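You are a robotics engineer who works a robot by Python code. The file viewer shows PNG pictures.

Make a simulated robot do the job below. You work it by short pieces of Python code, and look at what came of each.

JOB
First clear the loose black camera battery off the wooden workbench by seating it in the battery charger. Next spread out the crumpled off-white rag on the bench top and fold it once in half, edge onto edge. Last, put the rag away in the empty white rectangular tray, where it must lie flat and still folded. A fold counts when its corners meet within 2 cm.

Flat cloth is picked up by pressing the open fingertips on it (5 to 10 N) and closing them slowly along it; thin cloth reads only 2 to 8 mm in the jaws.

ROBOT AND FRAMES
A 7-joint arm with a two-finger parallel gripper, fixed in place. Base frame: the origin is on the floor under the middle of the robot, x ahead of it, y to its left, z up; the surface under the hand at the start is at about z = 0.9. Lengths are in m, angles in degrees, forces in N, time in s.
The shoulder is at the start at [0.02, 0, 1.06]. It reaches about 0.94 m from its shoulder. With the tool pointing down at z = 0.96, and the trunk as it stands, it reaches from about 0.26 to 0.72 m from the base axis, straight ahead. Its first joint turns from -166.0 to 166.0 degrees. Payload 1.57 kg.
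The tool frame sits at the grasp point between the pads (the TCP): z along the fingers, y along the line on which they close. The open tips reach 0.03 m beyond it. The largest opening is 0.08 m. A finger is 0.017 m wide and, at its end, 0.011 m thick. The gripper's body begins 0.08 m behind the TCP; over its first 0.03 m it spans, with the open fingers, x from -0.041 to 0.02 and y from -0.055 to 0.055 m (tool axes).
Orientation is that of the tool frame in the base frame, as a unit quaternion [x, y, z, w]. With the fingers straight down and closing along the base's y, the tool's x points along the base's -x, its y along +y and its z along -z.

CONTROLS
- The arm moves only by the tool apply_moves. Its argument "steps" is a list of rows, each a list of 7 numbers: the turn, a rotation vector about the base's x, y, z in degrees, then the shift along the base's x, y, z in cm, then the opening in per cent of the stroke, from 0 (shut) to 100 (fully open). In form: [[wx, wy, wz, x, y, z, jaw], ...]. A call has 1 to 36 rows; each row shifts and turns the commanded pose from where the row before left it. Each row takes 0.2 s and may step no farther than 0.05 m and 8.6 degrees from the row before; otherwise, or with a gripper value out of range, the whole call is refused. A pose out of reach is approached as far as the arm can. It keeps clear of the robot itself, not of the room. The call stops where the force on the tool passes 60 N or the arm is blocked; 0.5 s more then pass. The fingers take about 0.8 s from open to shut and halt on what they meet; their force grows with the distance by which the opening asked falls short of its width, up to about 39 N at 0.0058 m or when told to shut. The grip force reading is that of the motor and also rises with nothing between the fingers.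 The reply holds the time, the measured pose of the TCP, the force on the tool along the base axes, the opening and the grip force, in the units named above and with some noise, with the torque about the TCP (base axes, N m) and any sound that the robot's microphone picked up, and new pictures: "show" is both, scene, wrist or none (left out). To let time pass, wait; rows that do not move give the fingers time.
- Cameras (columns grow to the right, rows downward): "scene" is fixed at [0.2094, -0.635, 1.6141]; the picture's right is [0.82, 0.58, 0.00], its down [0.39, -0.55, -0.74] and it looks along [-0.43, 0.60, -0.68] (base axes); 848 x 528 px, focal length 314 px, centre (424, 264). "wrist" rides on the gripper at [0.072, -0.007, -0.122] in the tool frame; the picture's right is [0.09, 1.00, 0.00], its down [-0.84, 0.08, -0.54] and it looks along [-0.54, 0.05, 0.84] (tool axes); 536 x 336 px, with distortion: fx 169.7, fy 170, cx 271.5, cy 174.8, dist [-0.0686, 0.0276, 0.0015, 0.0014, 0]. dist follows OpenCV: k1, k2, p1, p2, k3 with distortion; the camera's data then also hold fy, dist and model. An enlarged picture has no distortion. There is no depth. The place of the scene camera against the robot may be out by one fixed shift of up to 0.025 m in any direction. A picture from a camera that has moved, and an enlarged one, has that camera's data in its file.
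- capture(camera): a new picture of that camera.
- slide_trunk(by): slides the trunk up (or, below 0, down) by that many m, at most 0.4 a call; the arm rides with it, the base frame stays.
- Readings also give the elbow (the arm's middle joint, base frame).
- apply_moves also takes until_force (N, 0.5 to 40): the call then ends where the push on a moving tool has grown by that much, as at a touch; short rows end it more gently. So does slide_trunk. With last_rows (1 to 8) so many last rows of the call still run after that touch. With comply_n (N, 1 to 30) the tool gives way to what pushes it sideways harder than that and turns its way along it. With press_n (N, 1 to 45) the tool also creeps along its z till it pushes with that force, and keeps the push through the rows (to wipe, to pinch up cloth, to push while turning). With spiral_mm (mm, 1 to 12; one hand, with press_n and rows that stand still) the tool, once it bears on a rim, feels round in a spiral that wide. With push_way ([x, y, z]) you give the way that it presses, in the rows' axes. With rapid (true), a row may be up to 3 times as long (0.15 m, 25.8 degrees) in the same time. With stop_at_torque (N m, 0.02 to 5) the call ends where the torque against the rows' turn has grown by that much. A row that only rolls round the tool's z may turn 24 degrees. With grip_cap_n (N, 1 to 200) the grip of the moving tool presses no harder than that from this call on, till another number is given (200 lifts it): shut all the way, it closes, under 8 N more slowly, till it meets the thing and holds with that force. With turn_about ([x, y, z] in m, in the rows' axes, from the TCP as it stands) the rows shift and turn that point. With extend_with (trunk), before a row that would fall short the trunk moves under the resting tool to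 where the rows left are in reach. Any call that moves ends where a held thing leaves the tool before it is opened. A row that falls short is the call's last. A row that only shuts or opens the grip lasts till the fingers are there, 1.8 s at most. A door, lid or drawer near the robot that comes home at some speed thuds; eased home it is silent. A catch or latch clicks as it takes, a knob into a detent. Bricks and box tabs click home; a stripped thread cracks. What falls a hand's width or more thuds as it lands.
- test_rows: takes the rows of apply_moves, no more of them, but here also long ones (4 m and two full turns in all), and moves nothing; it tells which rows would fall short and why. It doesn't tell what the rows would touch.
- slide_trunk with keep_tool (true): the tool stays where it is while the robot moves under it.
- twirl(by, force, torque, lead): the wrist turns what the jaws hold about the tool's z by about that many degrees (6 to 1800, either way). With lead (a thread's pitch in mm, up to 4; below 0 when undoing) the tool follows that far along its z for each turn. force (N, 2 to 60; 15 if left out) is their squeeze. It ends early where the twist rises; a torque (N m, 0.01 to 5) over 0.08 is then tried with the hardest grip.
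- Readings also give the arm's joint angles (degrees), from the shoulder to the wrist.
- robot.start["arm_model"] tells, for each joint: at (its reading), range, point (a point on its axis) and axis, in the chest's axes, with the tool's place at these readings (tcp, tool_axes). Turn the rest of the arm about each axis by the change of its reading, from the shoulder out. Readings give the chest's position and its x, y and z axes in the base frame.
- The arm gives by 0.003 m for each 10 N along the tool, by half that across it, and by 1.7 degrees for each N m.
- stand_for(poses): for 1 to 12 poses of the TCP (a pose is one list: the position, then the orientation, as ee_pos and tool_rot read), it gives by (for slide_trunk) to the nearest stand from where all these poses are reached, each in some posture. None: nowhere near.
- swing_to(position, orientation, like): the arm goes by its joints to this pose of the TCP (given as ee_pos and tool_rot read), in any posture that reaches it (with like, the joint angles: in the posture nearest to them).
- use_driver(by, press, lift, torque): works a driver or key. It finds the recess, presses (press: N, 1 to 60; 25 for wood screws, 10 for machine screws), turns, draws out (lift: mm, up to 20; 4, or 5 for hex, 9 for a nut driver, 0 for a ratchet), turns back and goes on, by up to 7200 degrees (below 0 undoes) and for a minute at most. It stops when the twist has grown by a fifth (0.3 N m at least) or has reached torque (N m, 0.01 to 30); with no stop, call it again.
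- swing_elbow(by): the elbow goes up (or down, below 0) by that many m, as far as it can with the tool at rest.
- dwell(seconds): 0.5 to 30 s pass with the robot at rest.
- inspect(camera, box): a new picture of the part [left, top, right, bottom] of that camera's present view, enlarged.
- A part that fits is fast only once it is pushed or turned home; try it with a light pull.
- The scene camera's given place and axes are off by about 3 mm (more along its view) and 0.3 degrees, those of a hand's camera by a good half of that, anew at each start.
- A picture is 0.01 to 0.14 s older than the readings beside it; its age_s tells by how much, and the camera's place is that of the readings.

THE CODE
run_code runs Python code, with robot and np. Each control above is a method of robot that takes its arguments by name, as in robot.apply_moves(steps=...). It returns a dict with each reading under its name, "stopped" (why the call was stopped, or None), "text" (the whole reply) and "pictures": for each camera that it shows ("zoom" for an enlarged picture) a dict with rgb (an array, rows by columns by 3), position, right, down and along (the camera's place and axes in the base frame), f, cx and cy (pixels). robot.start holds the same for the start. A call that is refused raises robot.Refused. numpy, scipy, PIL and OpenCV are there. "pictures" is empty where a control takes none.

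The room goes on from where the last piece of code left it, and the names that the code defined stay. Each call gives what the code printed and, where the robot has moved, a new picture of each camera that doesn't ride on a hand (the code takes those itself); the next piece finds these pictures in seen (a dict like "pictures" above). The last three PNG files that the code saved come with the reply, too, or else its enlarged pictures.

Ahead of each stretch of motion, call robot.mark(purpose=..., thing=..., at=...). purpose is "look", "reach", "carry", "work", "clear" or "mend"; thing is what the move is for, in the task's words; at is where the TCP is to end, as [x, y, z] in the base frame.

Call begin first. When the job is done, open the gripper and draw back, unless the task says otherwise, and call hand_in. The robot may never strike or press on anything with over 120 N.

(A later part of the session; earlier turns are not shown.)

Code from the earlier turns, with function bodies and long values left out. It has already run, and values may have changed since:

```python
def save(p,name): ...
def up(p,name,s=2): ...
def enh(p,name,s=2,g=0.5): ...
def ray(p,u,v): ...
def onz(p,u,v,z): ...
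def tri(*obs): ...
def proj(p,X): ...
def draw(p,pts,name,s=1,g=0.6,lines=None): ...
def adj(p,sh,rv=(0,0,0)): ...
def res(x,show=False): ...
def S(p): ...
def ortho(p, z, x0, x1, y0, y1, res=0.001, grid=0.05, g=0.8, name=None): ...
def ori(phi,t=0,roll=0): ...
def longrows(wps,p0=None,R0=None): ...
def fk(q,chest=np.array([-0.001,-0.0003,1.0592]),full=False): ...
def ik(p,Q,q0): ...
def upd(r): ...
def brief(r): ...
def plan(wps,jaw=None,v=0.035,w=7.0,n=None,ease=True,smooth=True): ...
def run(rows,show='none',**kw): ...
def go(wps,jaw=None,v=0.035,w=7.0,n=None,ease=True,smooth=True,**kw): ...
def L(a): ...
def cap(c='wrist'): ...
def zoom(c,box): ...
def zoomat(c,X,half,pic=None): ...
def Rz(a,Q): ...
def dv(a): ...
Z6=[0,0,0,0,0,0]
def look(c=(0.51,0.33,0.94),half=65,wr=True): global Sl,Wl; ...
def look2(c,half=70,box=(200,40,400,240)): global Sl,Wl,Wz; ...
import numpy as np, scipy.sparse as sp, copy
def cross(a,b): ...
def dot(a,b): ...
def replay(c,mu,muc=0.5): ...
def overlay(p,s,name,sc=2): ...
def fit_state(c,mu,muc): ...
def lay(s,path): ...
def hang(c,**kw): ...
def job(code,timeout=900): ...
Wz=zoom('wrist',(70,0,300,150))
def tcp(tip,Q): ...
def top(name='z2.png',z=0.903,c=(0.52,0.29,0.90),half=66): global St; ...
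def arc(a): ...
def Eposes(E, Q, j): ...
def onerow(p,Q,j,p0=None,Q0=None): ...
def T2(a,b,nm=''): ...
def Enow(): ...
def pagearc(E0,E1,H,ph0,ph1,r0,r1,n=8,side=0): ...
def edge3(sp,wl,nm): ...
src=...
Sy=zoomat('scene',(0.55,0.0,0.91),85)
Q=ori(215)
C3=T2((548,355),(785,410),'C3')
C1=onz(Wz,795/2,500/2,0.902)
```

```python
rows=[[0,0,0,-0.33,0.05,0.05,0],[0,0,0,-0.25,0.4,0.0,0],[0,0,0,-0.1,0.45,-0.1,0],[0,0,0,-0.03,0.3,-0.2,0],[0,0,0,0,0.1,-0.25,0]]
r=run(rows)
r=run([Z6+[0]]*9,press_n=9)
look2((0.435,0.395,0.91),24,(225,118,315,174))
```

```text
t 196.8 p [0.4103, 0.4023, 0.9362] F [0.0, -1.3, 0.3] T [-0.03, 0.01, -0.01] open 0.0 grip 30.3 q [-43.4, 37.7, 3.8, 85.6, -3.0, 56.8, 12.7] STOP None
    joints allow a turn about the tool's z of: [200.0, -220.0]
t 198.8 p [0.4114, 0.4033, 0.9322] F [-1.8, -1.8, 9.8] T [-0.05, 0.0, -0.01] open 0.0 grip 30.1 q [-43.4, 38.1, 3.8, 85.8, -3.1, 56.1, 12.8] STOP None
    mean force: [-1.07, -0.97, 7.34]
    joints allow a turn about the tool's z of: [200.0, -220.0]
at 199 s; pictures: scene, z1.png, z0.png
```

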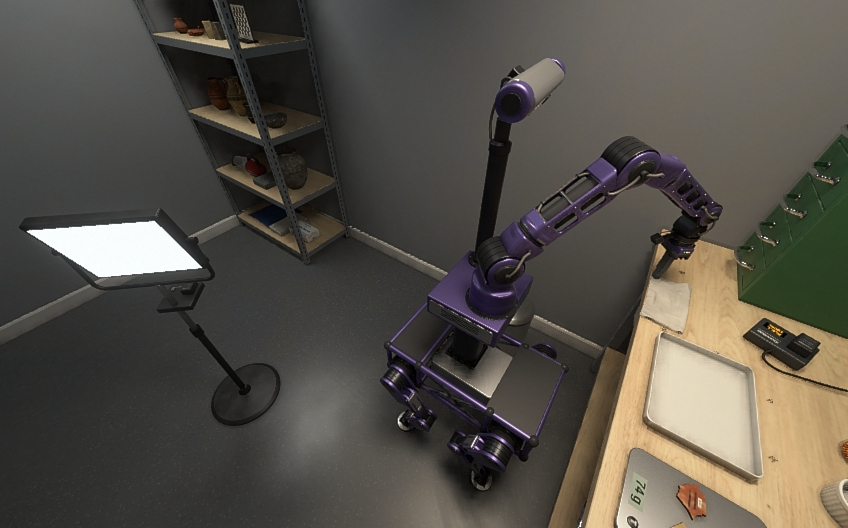

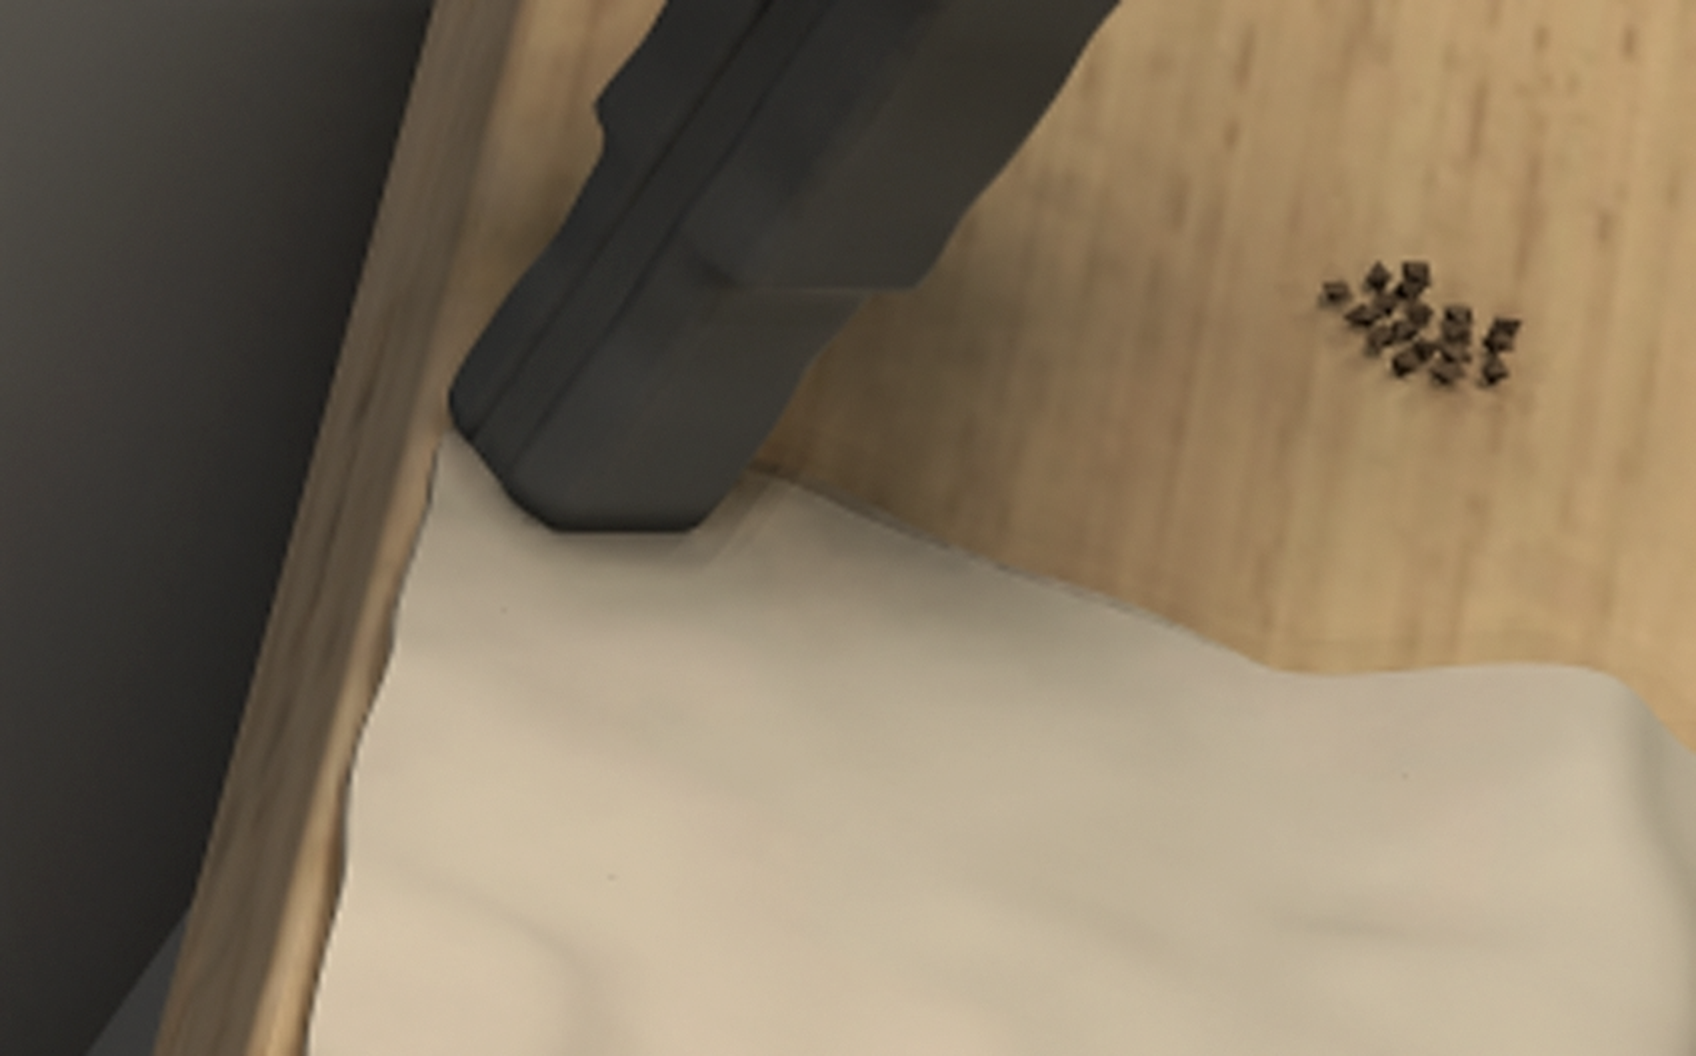

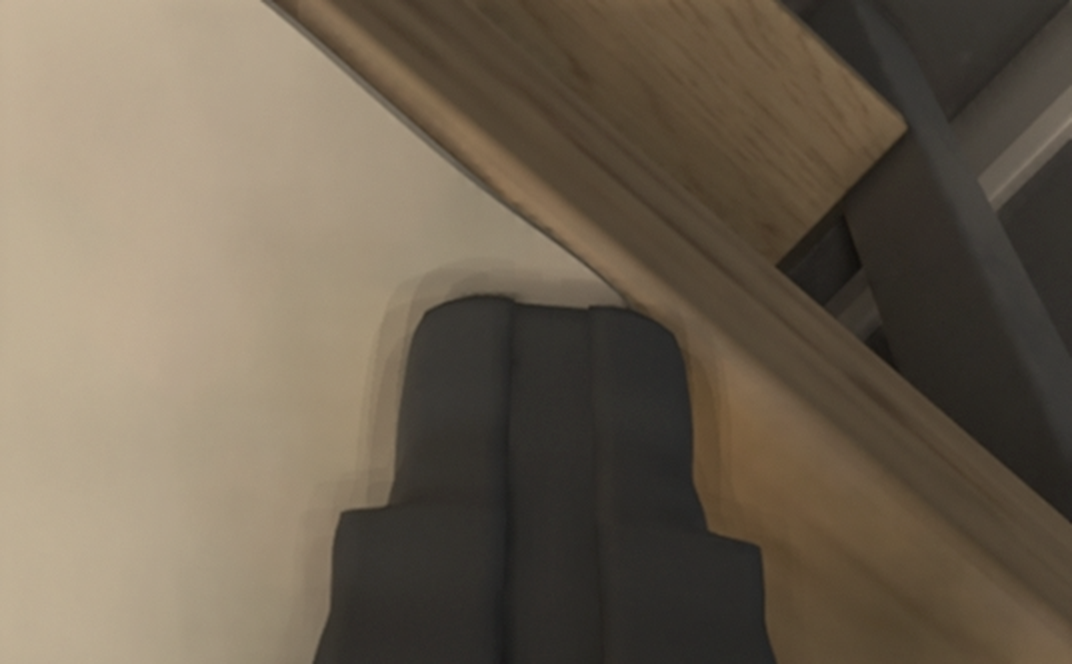

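```python
robot.mark(purpose='reach',thing='off-white rag',at=[0.446,0.219,0.933])
r=go([([0.4125,0.402,0.955],ori(214)),([0.420,0.375,0.972],ori(208))],jaw=0,v=0.022)
look2((0.445,0.39,0.91),28,(255,105,365,174)); top()
```

```text
t 200.0 p [0.419, 0.3727, 0.966] F [0.5, 0.0, 0.9] T [0.01, 0.0, 0.01] open 0.0 grip 30.0 q [-41.3, 33.6, 2.4, 87.2, -1.2, 59.6, 16.0] STOP None
    joints allow a turn about the tool's z of: [190.0, -230.0]
at 200 s; pictures: scene, z1.png, z0.png, z2.png
```

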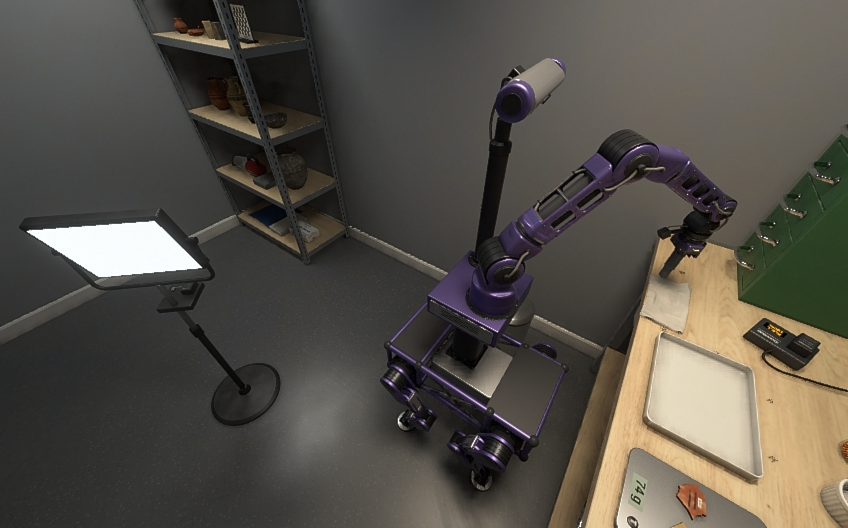

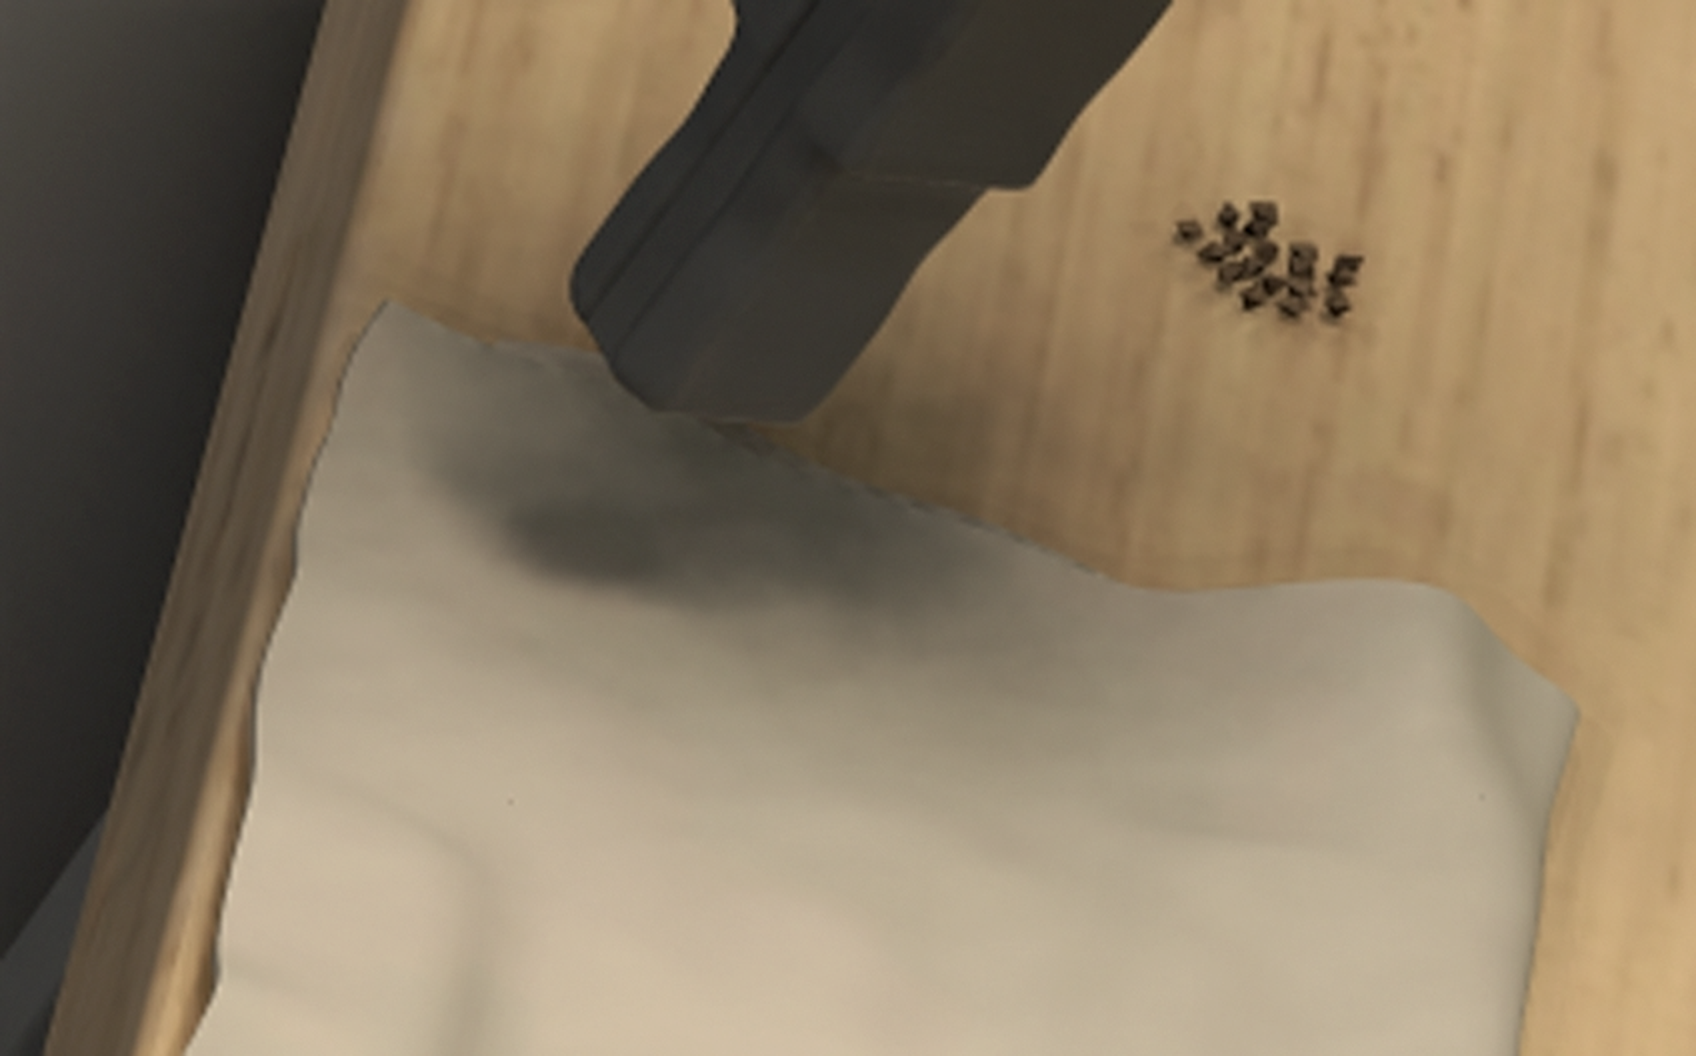

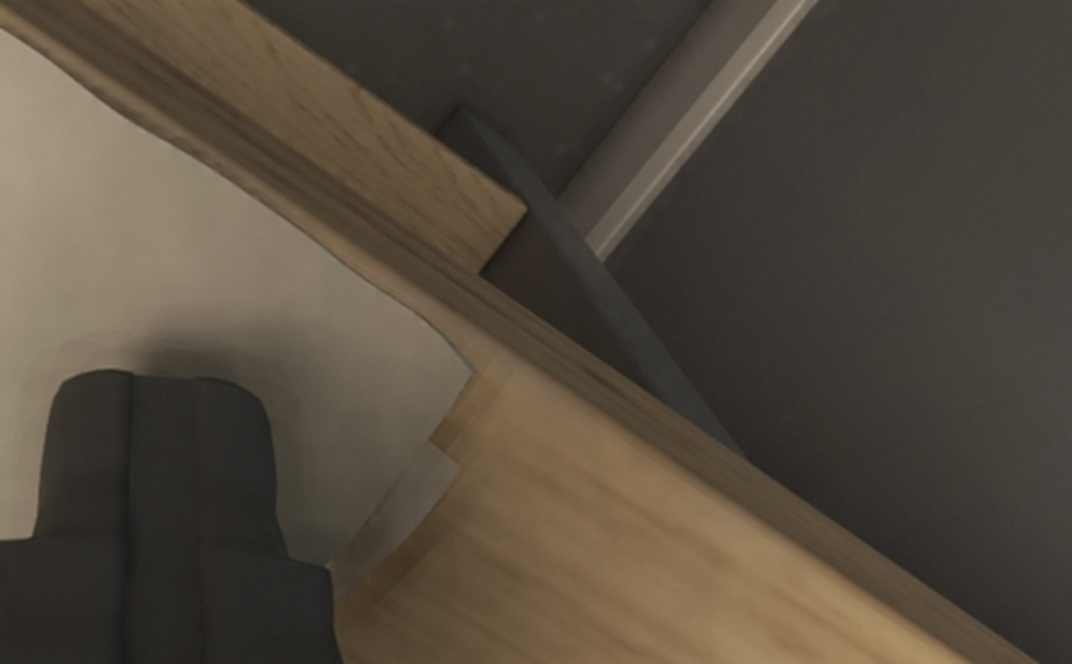

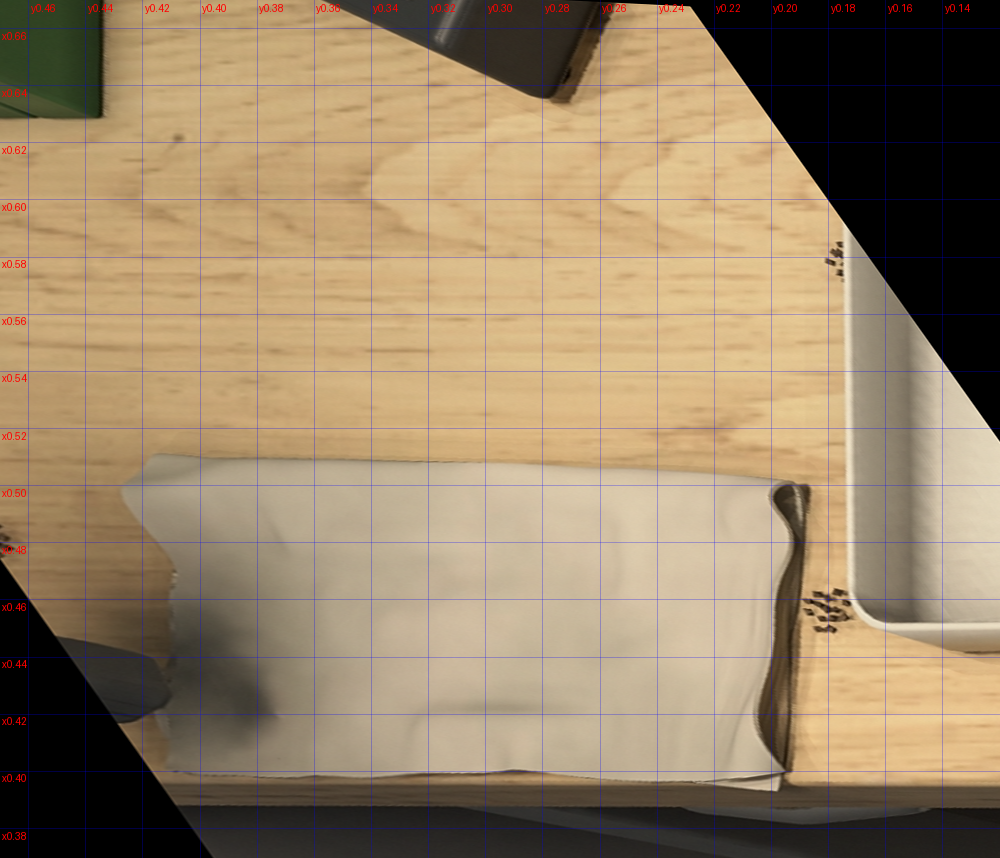

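```python
C3=T2((390,299),(476,371),'C3'); C1=onz(Wz,459/2,464/2,0.902); print('C1',L(C1),np.linalg.norm(C3-C1), L(onz(Wz,476/2,371/2,0.905)))
```

```text
C3 [0.3997, 0.4039, 0.9089] [-0.0001  0.     -0.    ] tool [0.002, 0.0363, 0.0572]
C1 [0.4122, 0.4128, 0.902] 0.01678927569124483 [0.4005, 0.4054, 0.905]
at 200 s; pictures: none, as the robot has not moved
```

```python
src=open('mycloth.py').read().replace('np.array([0.5475,-0.0045])','np.array([0.543,0.0095])').replace('np.array([0.0985,0.1465])','np.array([0.098,0.1385])'); open('mycloth.py','w').write(src)
src=open('simlib.py').read().replace('[[0.449,0.142],[0.646,0.142],[0.646,-0.151],[0.449,-0.151],[0.449,0.142]]','[[0.445,0.148],[0.641,0.148],[0.641,-0.129],[0.445,-0.129],[0.445,0.148]]'); open('simlib.py','w').write(src)
job('''
mats=[(0.012,0.8,15,'alt',20),(0.010,0.8,12,'u1',8)]
def ev(a):
    m,H,cols=a;s=folded(*m,x0=0.400);p=pinch2(s,cols,0);o=[];dx=p[0]-0.4475
    W=[(0.46,0.208,0.018,0,3),(0.50,0.195,H*0.85,0,12),(0.545,0.165,H,0,20),(0.562,0.125,H,0,20),(0.562,0.07,H*0.85,0,14),(0.553,-0.0,H*0.6,0,7),(0.54,-0.06,0.018,0,2),(0.535,-0.08,0.016,0,0),(0.535,-0.081,0.001,0,0)]
    W=[(w[0]+dx,)+w[1:] for w in W]
    path(s,W,snap=o,at=(2,4,6));unpinch(s);o.append(tv(s,'H%g %s '%(H,cols)+es(s)+' zmax %.0f'%(s.x[:,2].max()*1e3)));return o
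if __name__=='__main__':
  with Pool(2) as P: r=P.map(ev,[(m,H,c) for m in mats for H,c in ((0.042,[3,4]),(0.042,[2,3]),(0.055,[2,3]))])
  sheet(sum(r,[]),'z0.png',4)
''')
```

```text
43
at 200 s; pictures: z0.png
```

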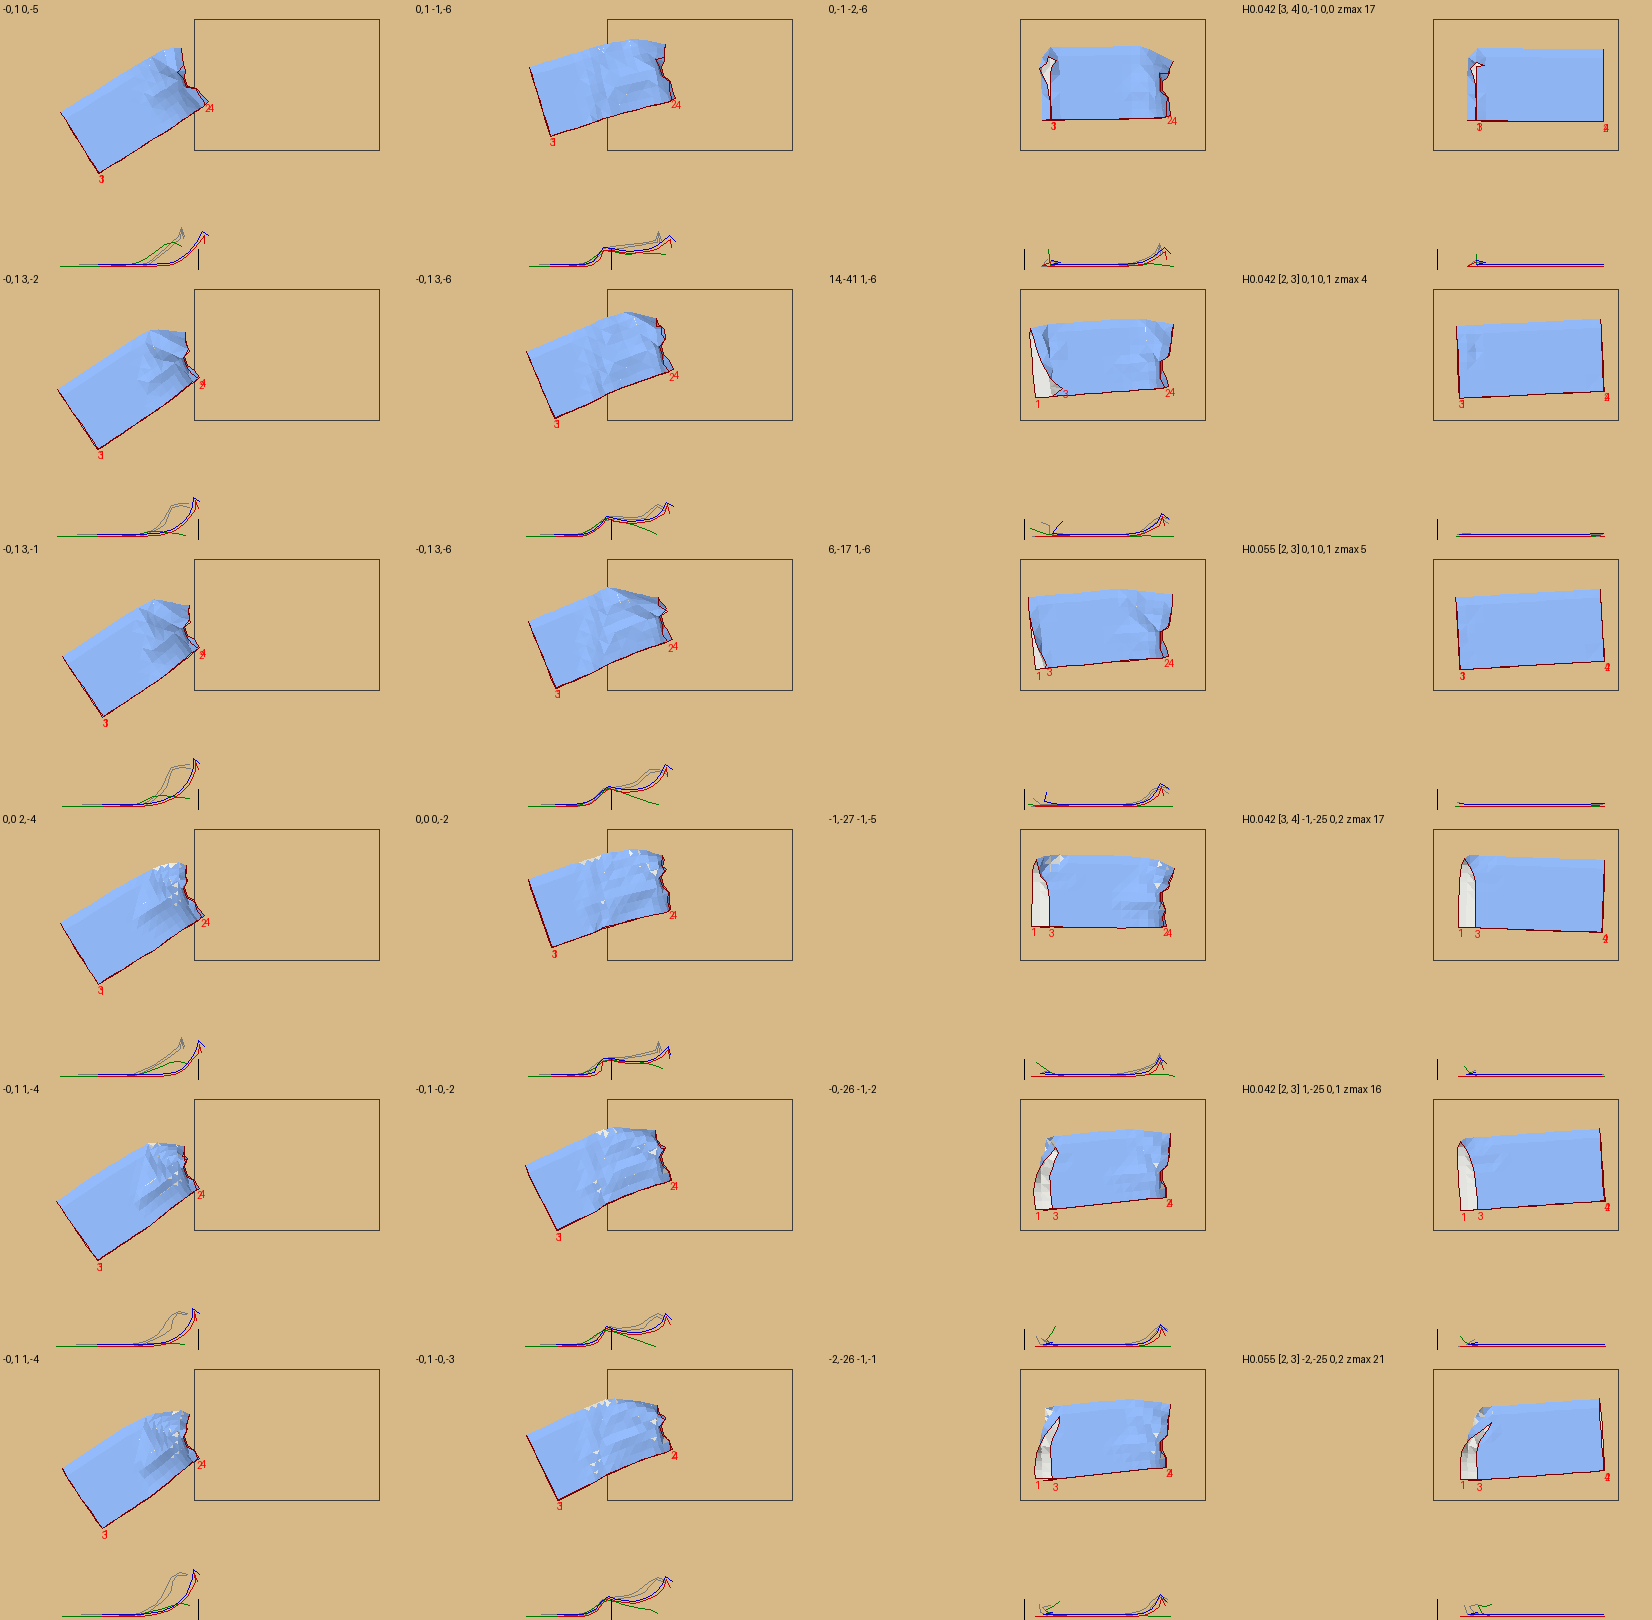

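```python
job('''
mats=[(0.012,0.8,15,'alt',20),(0.010,0.8,12,'u1',8),(0.013,0.8,20,'u2',15)]
def ev(m):
    s=folded(*m,x0=0.400);p=pinch2(s,[3,4],0);o=[]
    W=[(0.46,0.208,0.018,0,3),(0.50,0.195,0.036,0,12),(0.545,0.165,0.044,0,20),(0.562,0.125,0.044,0,20),(0.562,0.07,0.04,0,14)]
    path(s,W)
    for H,v in ((0.02,0.04),(0.045,0.04),(0.045,0.2),(0.09,0.08)):
        t=s.copy();t.k0=s.k0.copy()
        path(t,[(0.556,0.02+H*0.15,H,0,7),(0.545,-0.05+H*0.3,H,0,2)],v=v);path(t,[(0.537,-0.075,0.016,0,0),(0.535,-0.081,0.001,0,0)]);unpinch(t);o.append(tv(t,'H%g v%g '%(H,v)+es(t)+' zmax %.0f'%(t.x[:,2].max()*1e3)))
    return o
if __name__=='__main__':
  with Pool(2) as P: r=P.map(ev,mats,1)
  sheet(sum(r,[]),'z0.png',4)
''')
```

```text
107
at 200 s; pictures: z0.png
```

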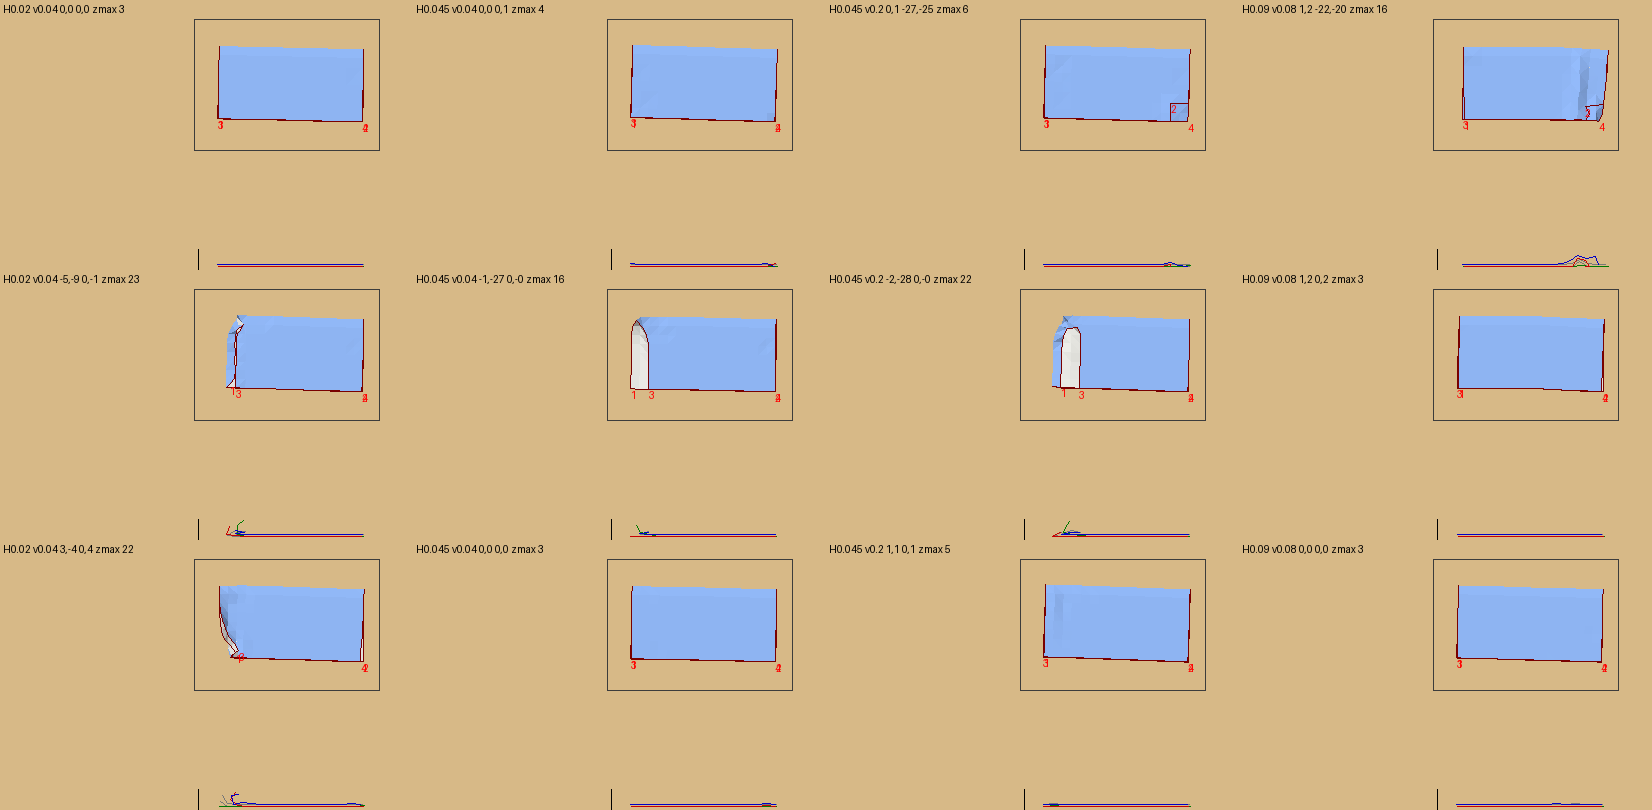

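```python
Q=ori(180); robot.mark(purpose='reach',thing='off-white rag',at=[0.445,0.219,0.933])
r=go([([0.435,0.295,0.972],ori(194)),([0.445,0.232,0.964],ori(182)),([0.445,0.2195,0.948],Q)],jaw=45,v=0.035)
look2((0.45,0.21,0.91),30,(195,90,355,190))
print(L(onz(Wz,0,0,0.903)))
```

```text
t 201.6 p [0.4439, 0.2201, 0.9497] F [-0.4, 0.2, -0.2] T [-0.01, 0.01, 0.01] open 0.0358 grip 0.0 q [-31.9, 25.0, -5.5, 104.9, 3.0, 49.8, 25.2] STOP None
    joints allow a turn about the tool's z of: [190.0, -250.0]
[0.3939, 0.1431, 0.903]
at 202 s; pictures: scene, z1.png, z0.png
```

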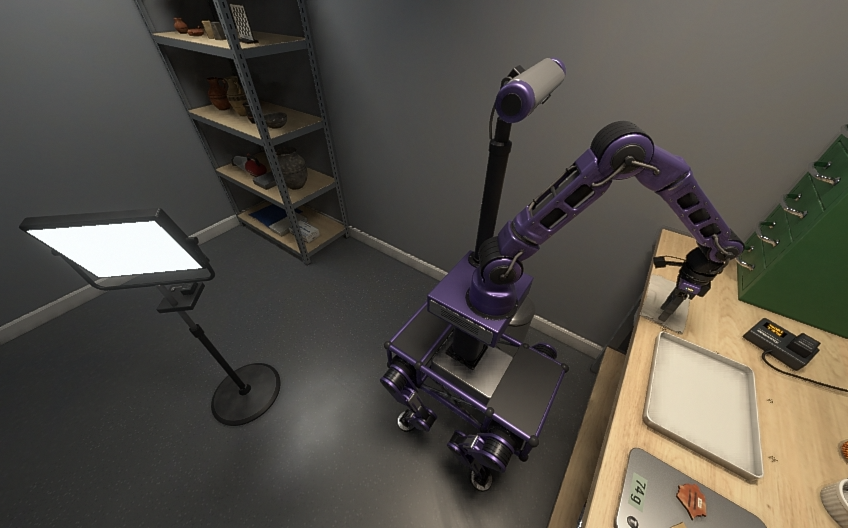

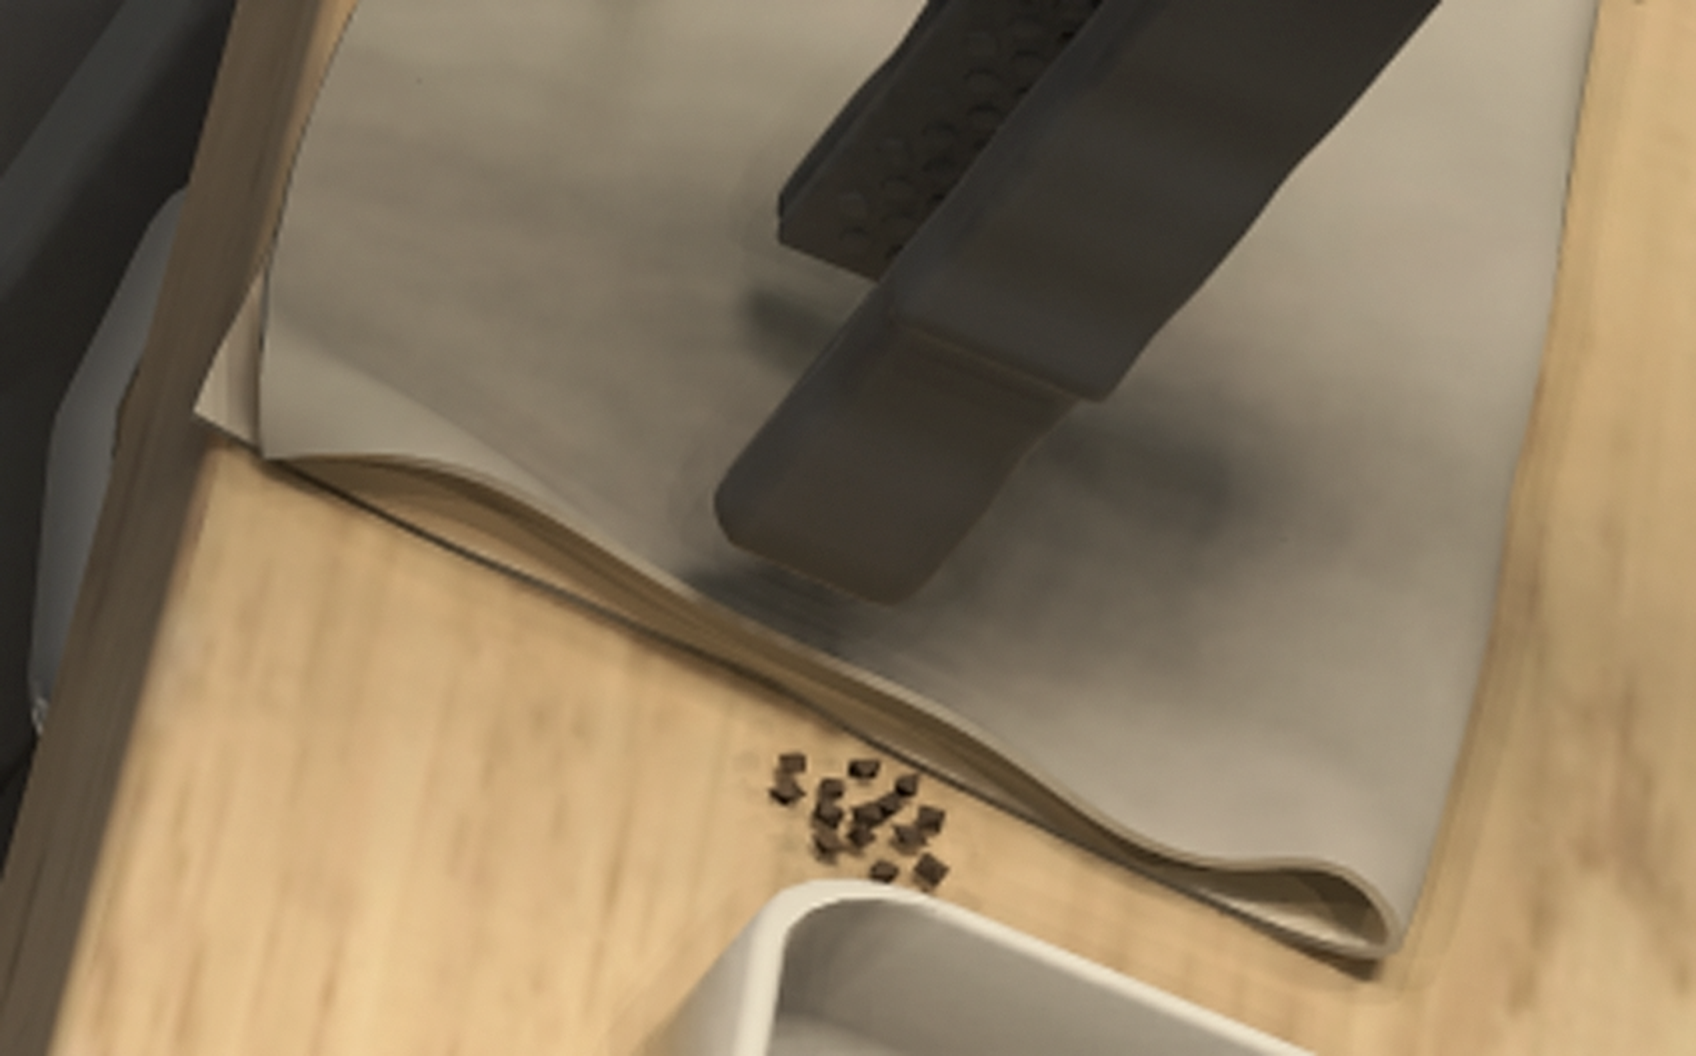

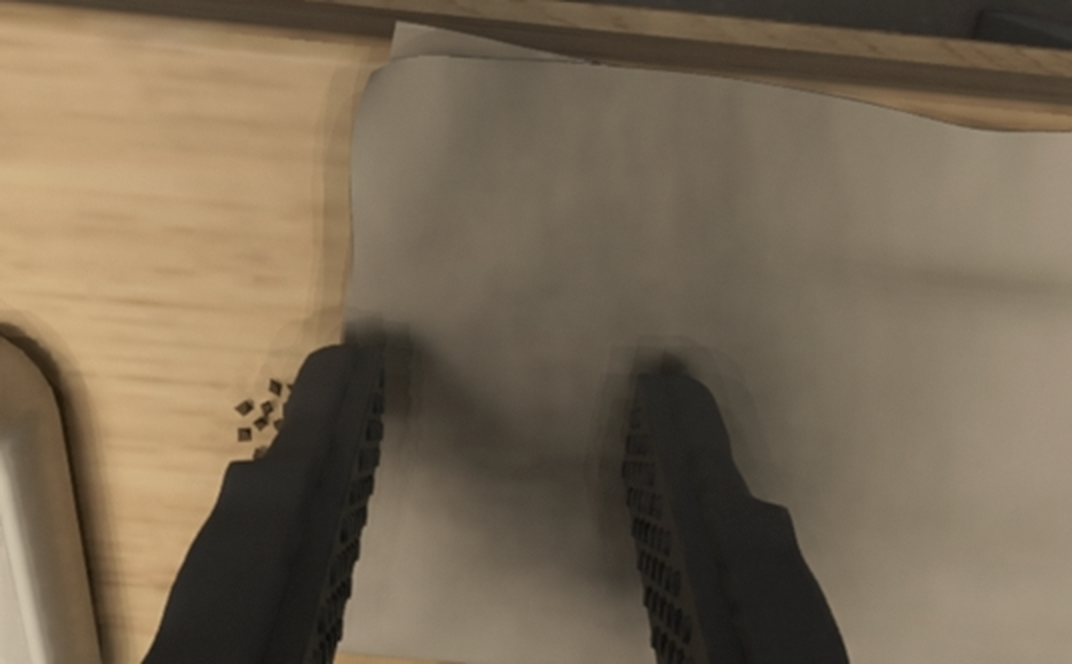

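```python
r=run([[0,0,0,0.05,0,-0.5,45]]*2+[[0,0,0,0,0,-0.2,45]]*7,until_force=3)
robot.mark(purpose='work',thing='off-white rag',at=[0.445,0.22,0.932])
r=run([Z6+[45]]*3+[Z6+[j] for j in (39,33,27,21,15,9,0,0,0)],press_n=7)
look2((0.45,0.21,0.91),30,(195,90,355,190))
```

```text
t 203.7 p [0.4463, 0.2209, 0.9329] F [1.1, 0.1, 1.4] T [-0.02, 0.01, 0.0] open 0.0358 grip 0.0 q [-31.7, 26.9, -5.3, 105.2, 3.1, 47.7, 25.0] STOP stopped in row 8: the force on the tool changed by as much as was asked; the commanded pose now lies on the row's line, as far along as the tool got
    joints allow a turn about the tool's z of: [190.0, -250.0]
    stopped in row 8: the force on the tool changed by as much as was asked; the commanded pose now lies on the row's line, as far along as the tool got
t 211.4 p [0.4465, 0.2211, 0.9326] F [-0.1, 0.6, 7.3] T [-0.01, 0.0, -0.03] open 0.0071 grip 13.5 q [-31.7, 27.0, -5.3, 105.2, 3.2, 47.5, 25.1] STOP None
    mean force: [-0.03, 0.18, 6.88]
    joints allow a turn about the tool's z of: [190.0, -250.0]
at 211 s; pictures: scene, z1.png, z0.png
```

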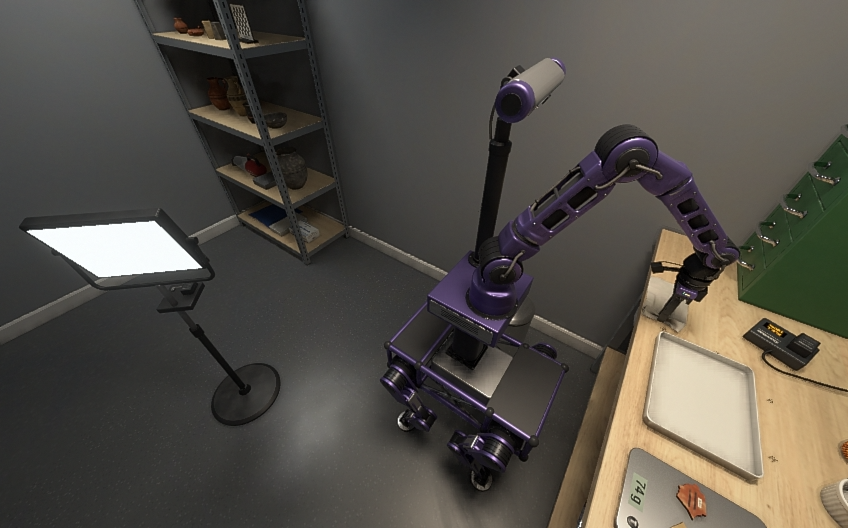

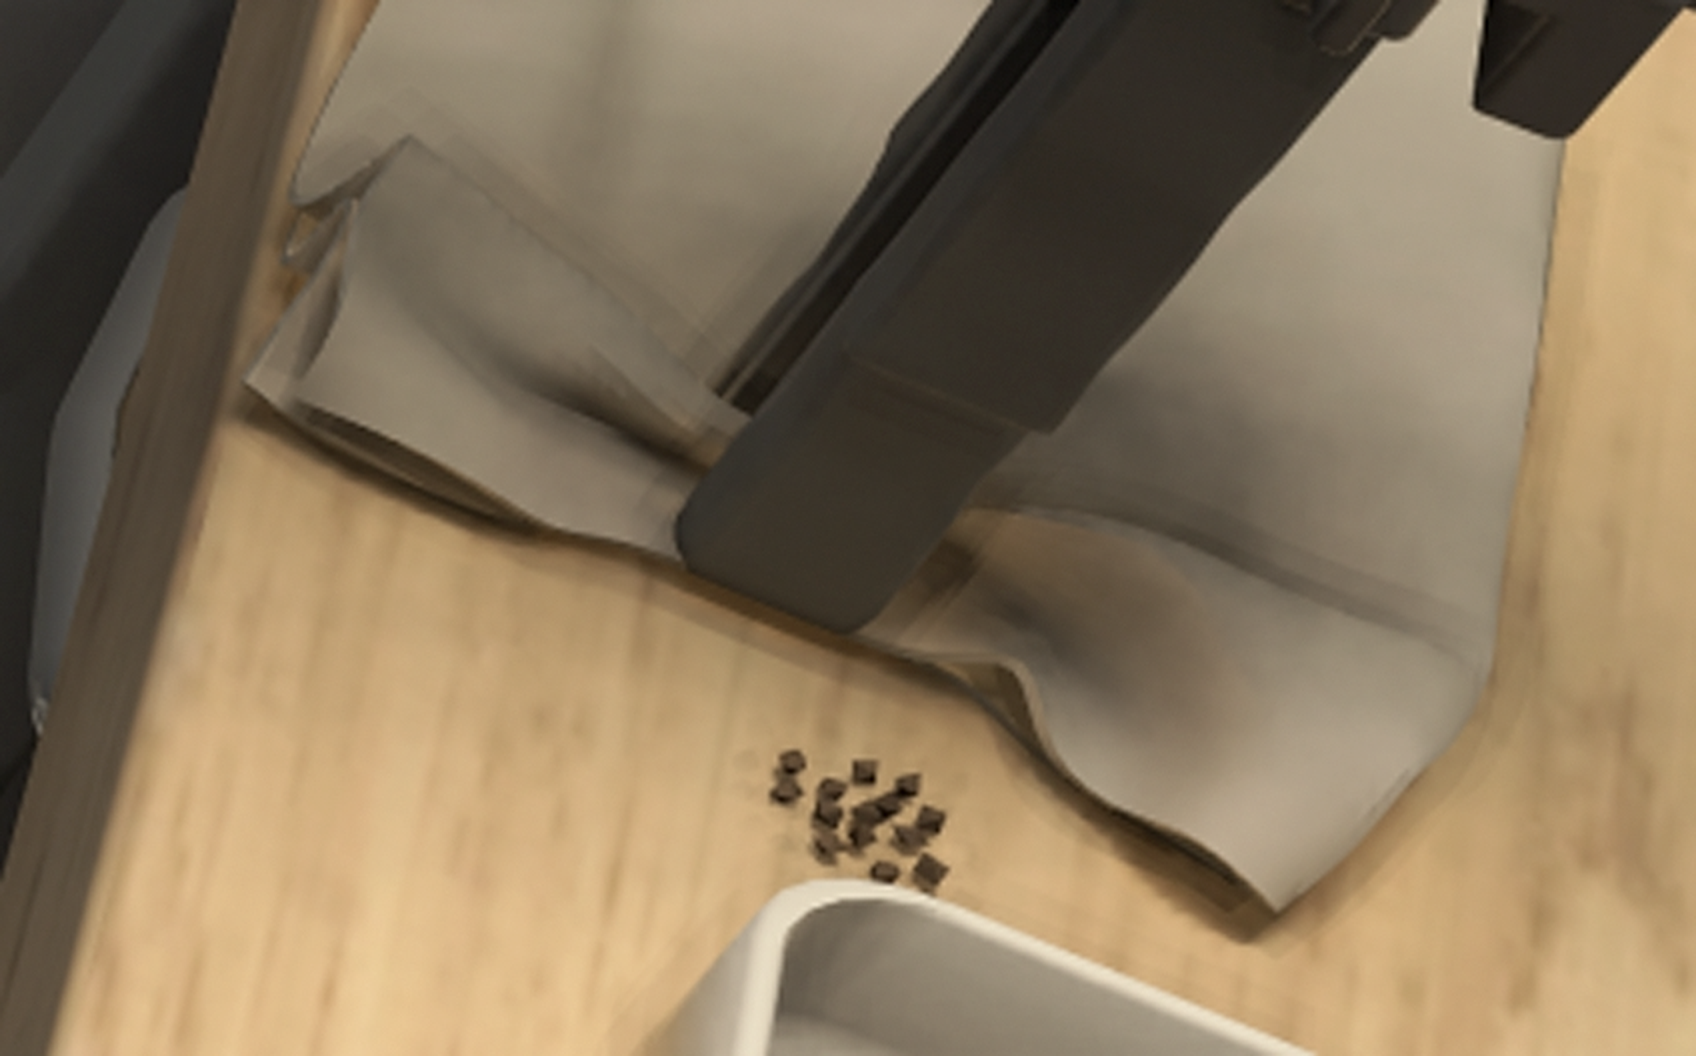

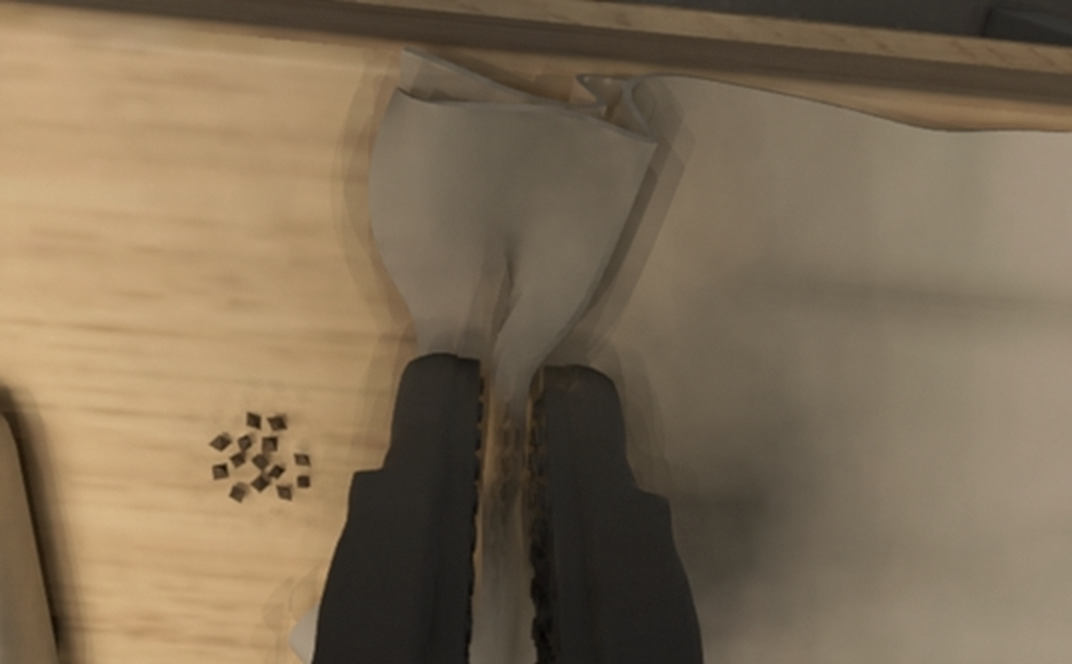

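```python
robot.mark(purpose='carry',thing='off-white rag',at=[0.535,-0.07,0.936])
r=go([([0.456,0.217,0.950],ori(182)),([0.482,0.208,0.967],ori(188)),([0.512,0.196,0.975],ori(194))],jaw=0,v=0.016)
look2((0.49,0.23,0.92),44,(150,70,400,226))
```

```text
t 213.1 p [0.5127, 0.196, 0.971] F [0.1, -0.9, 0.3] T [0.01, 0.0, -0.01] open 0.0071 grip 11.3 q [-23.9, 30.8, -2.9, 91.2, 1.7, 58.4, 6.4] STOP None
    joints allow a turn about the tool's z of: [210.0, -220.0]
at 213 s; pictures: scene, z1.png, z0.png
```

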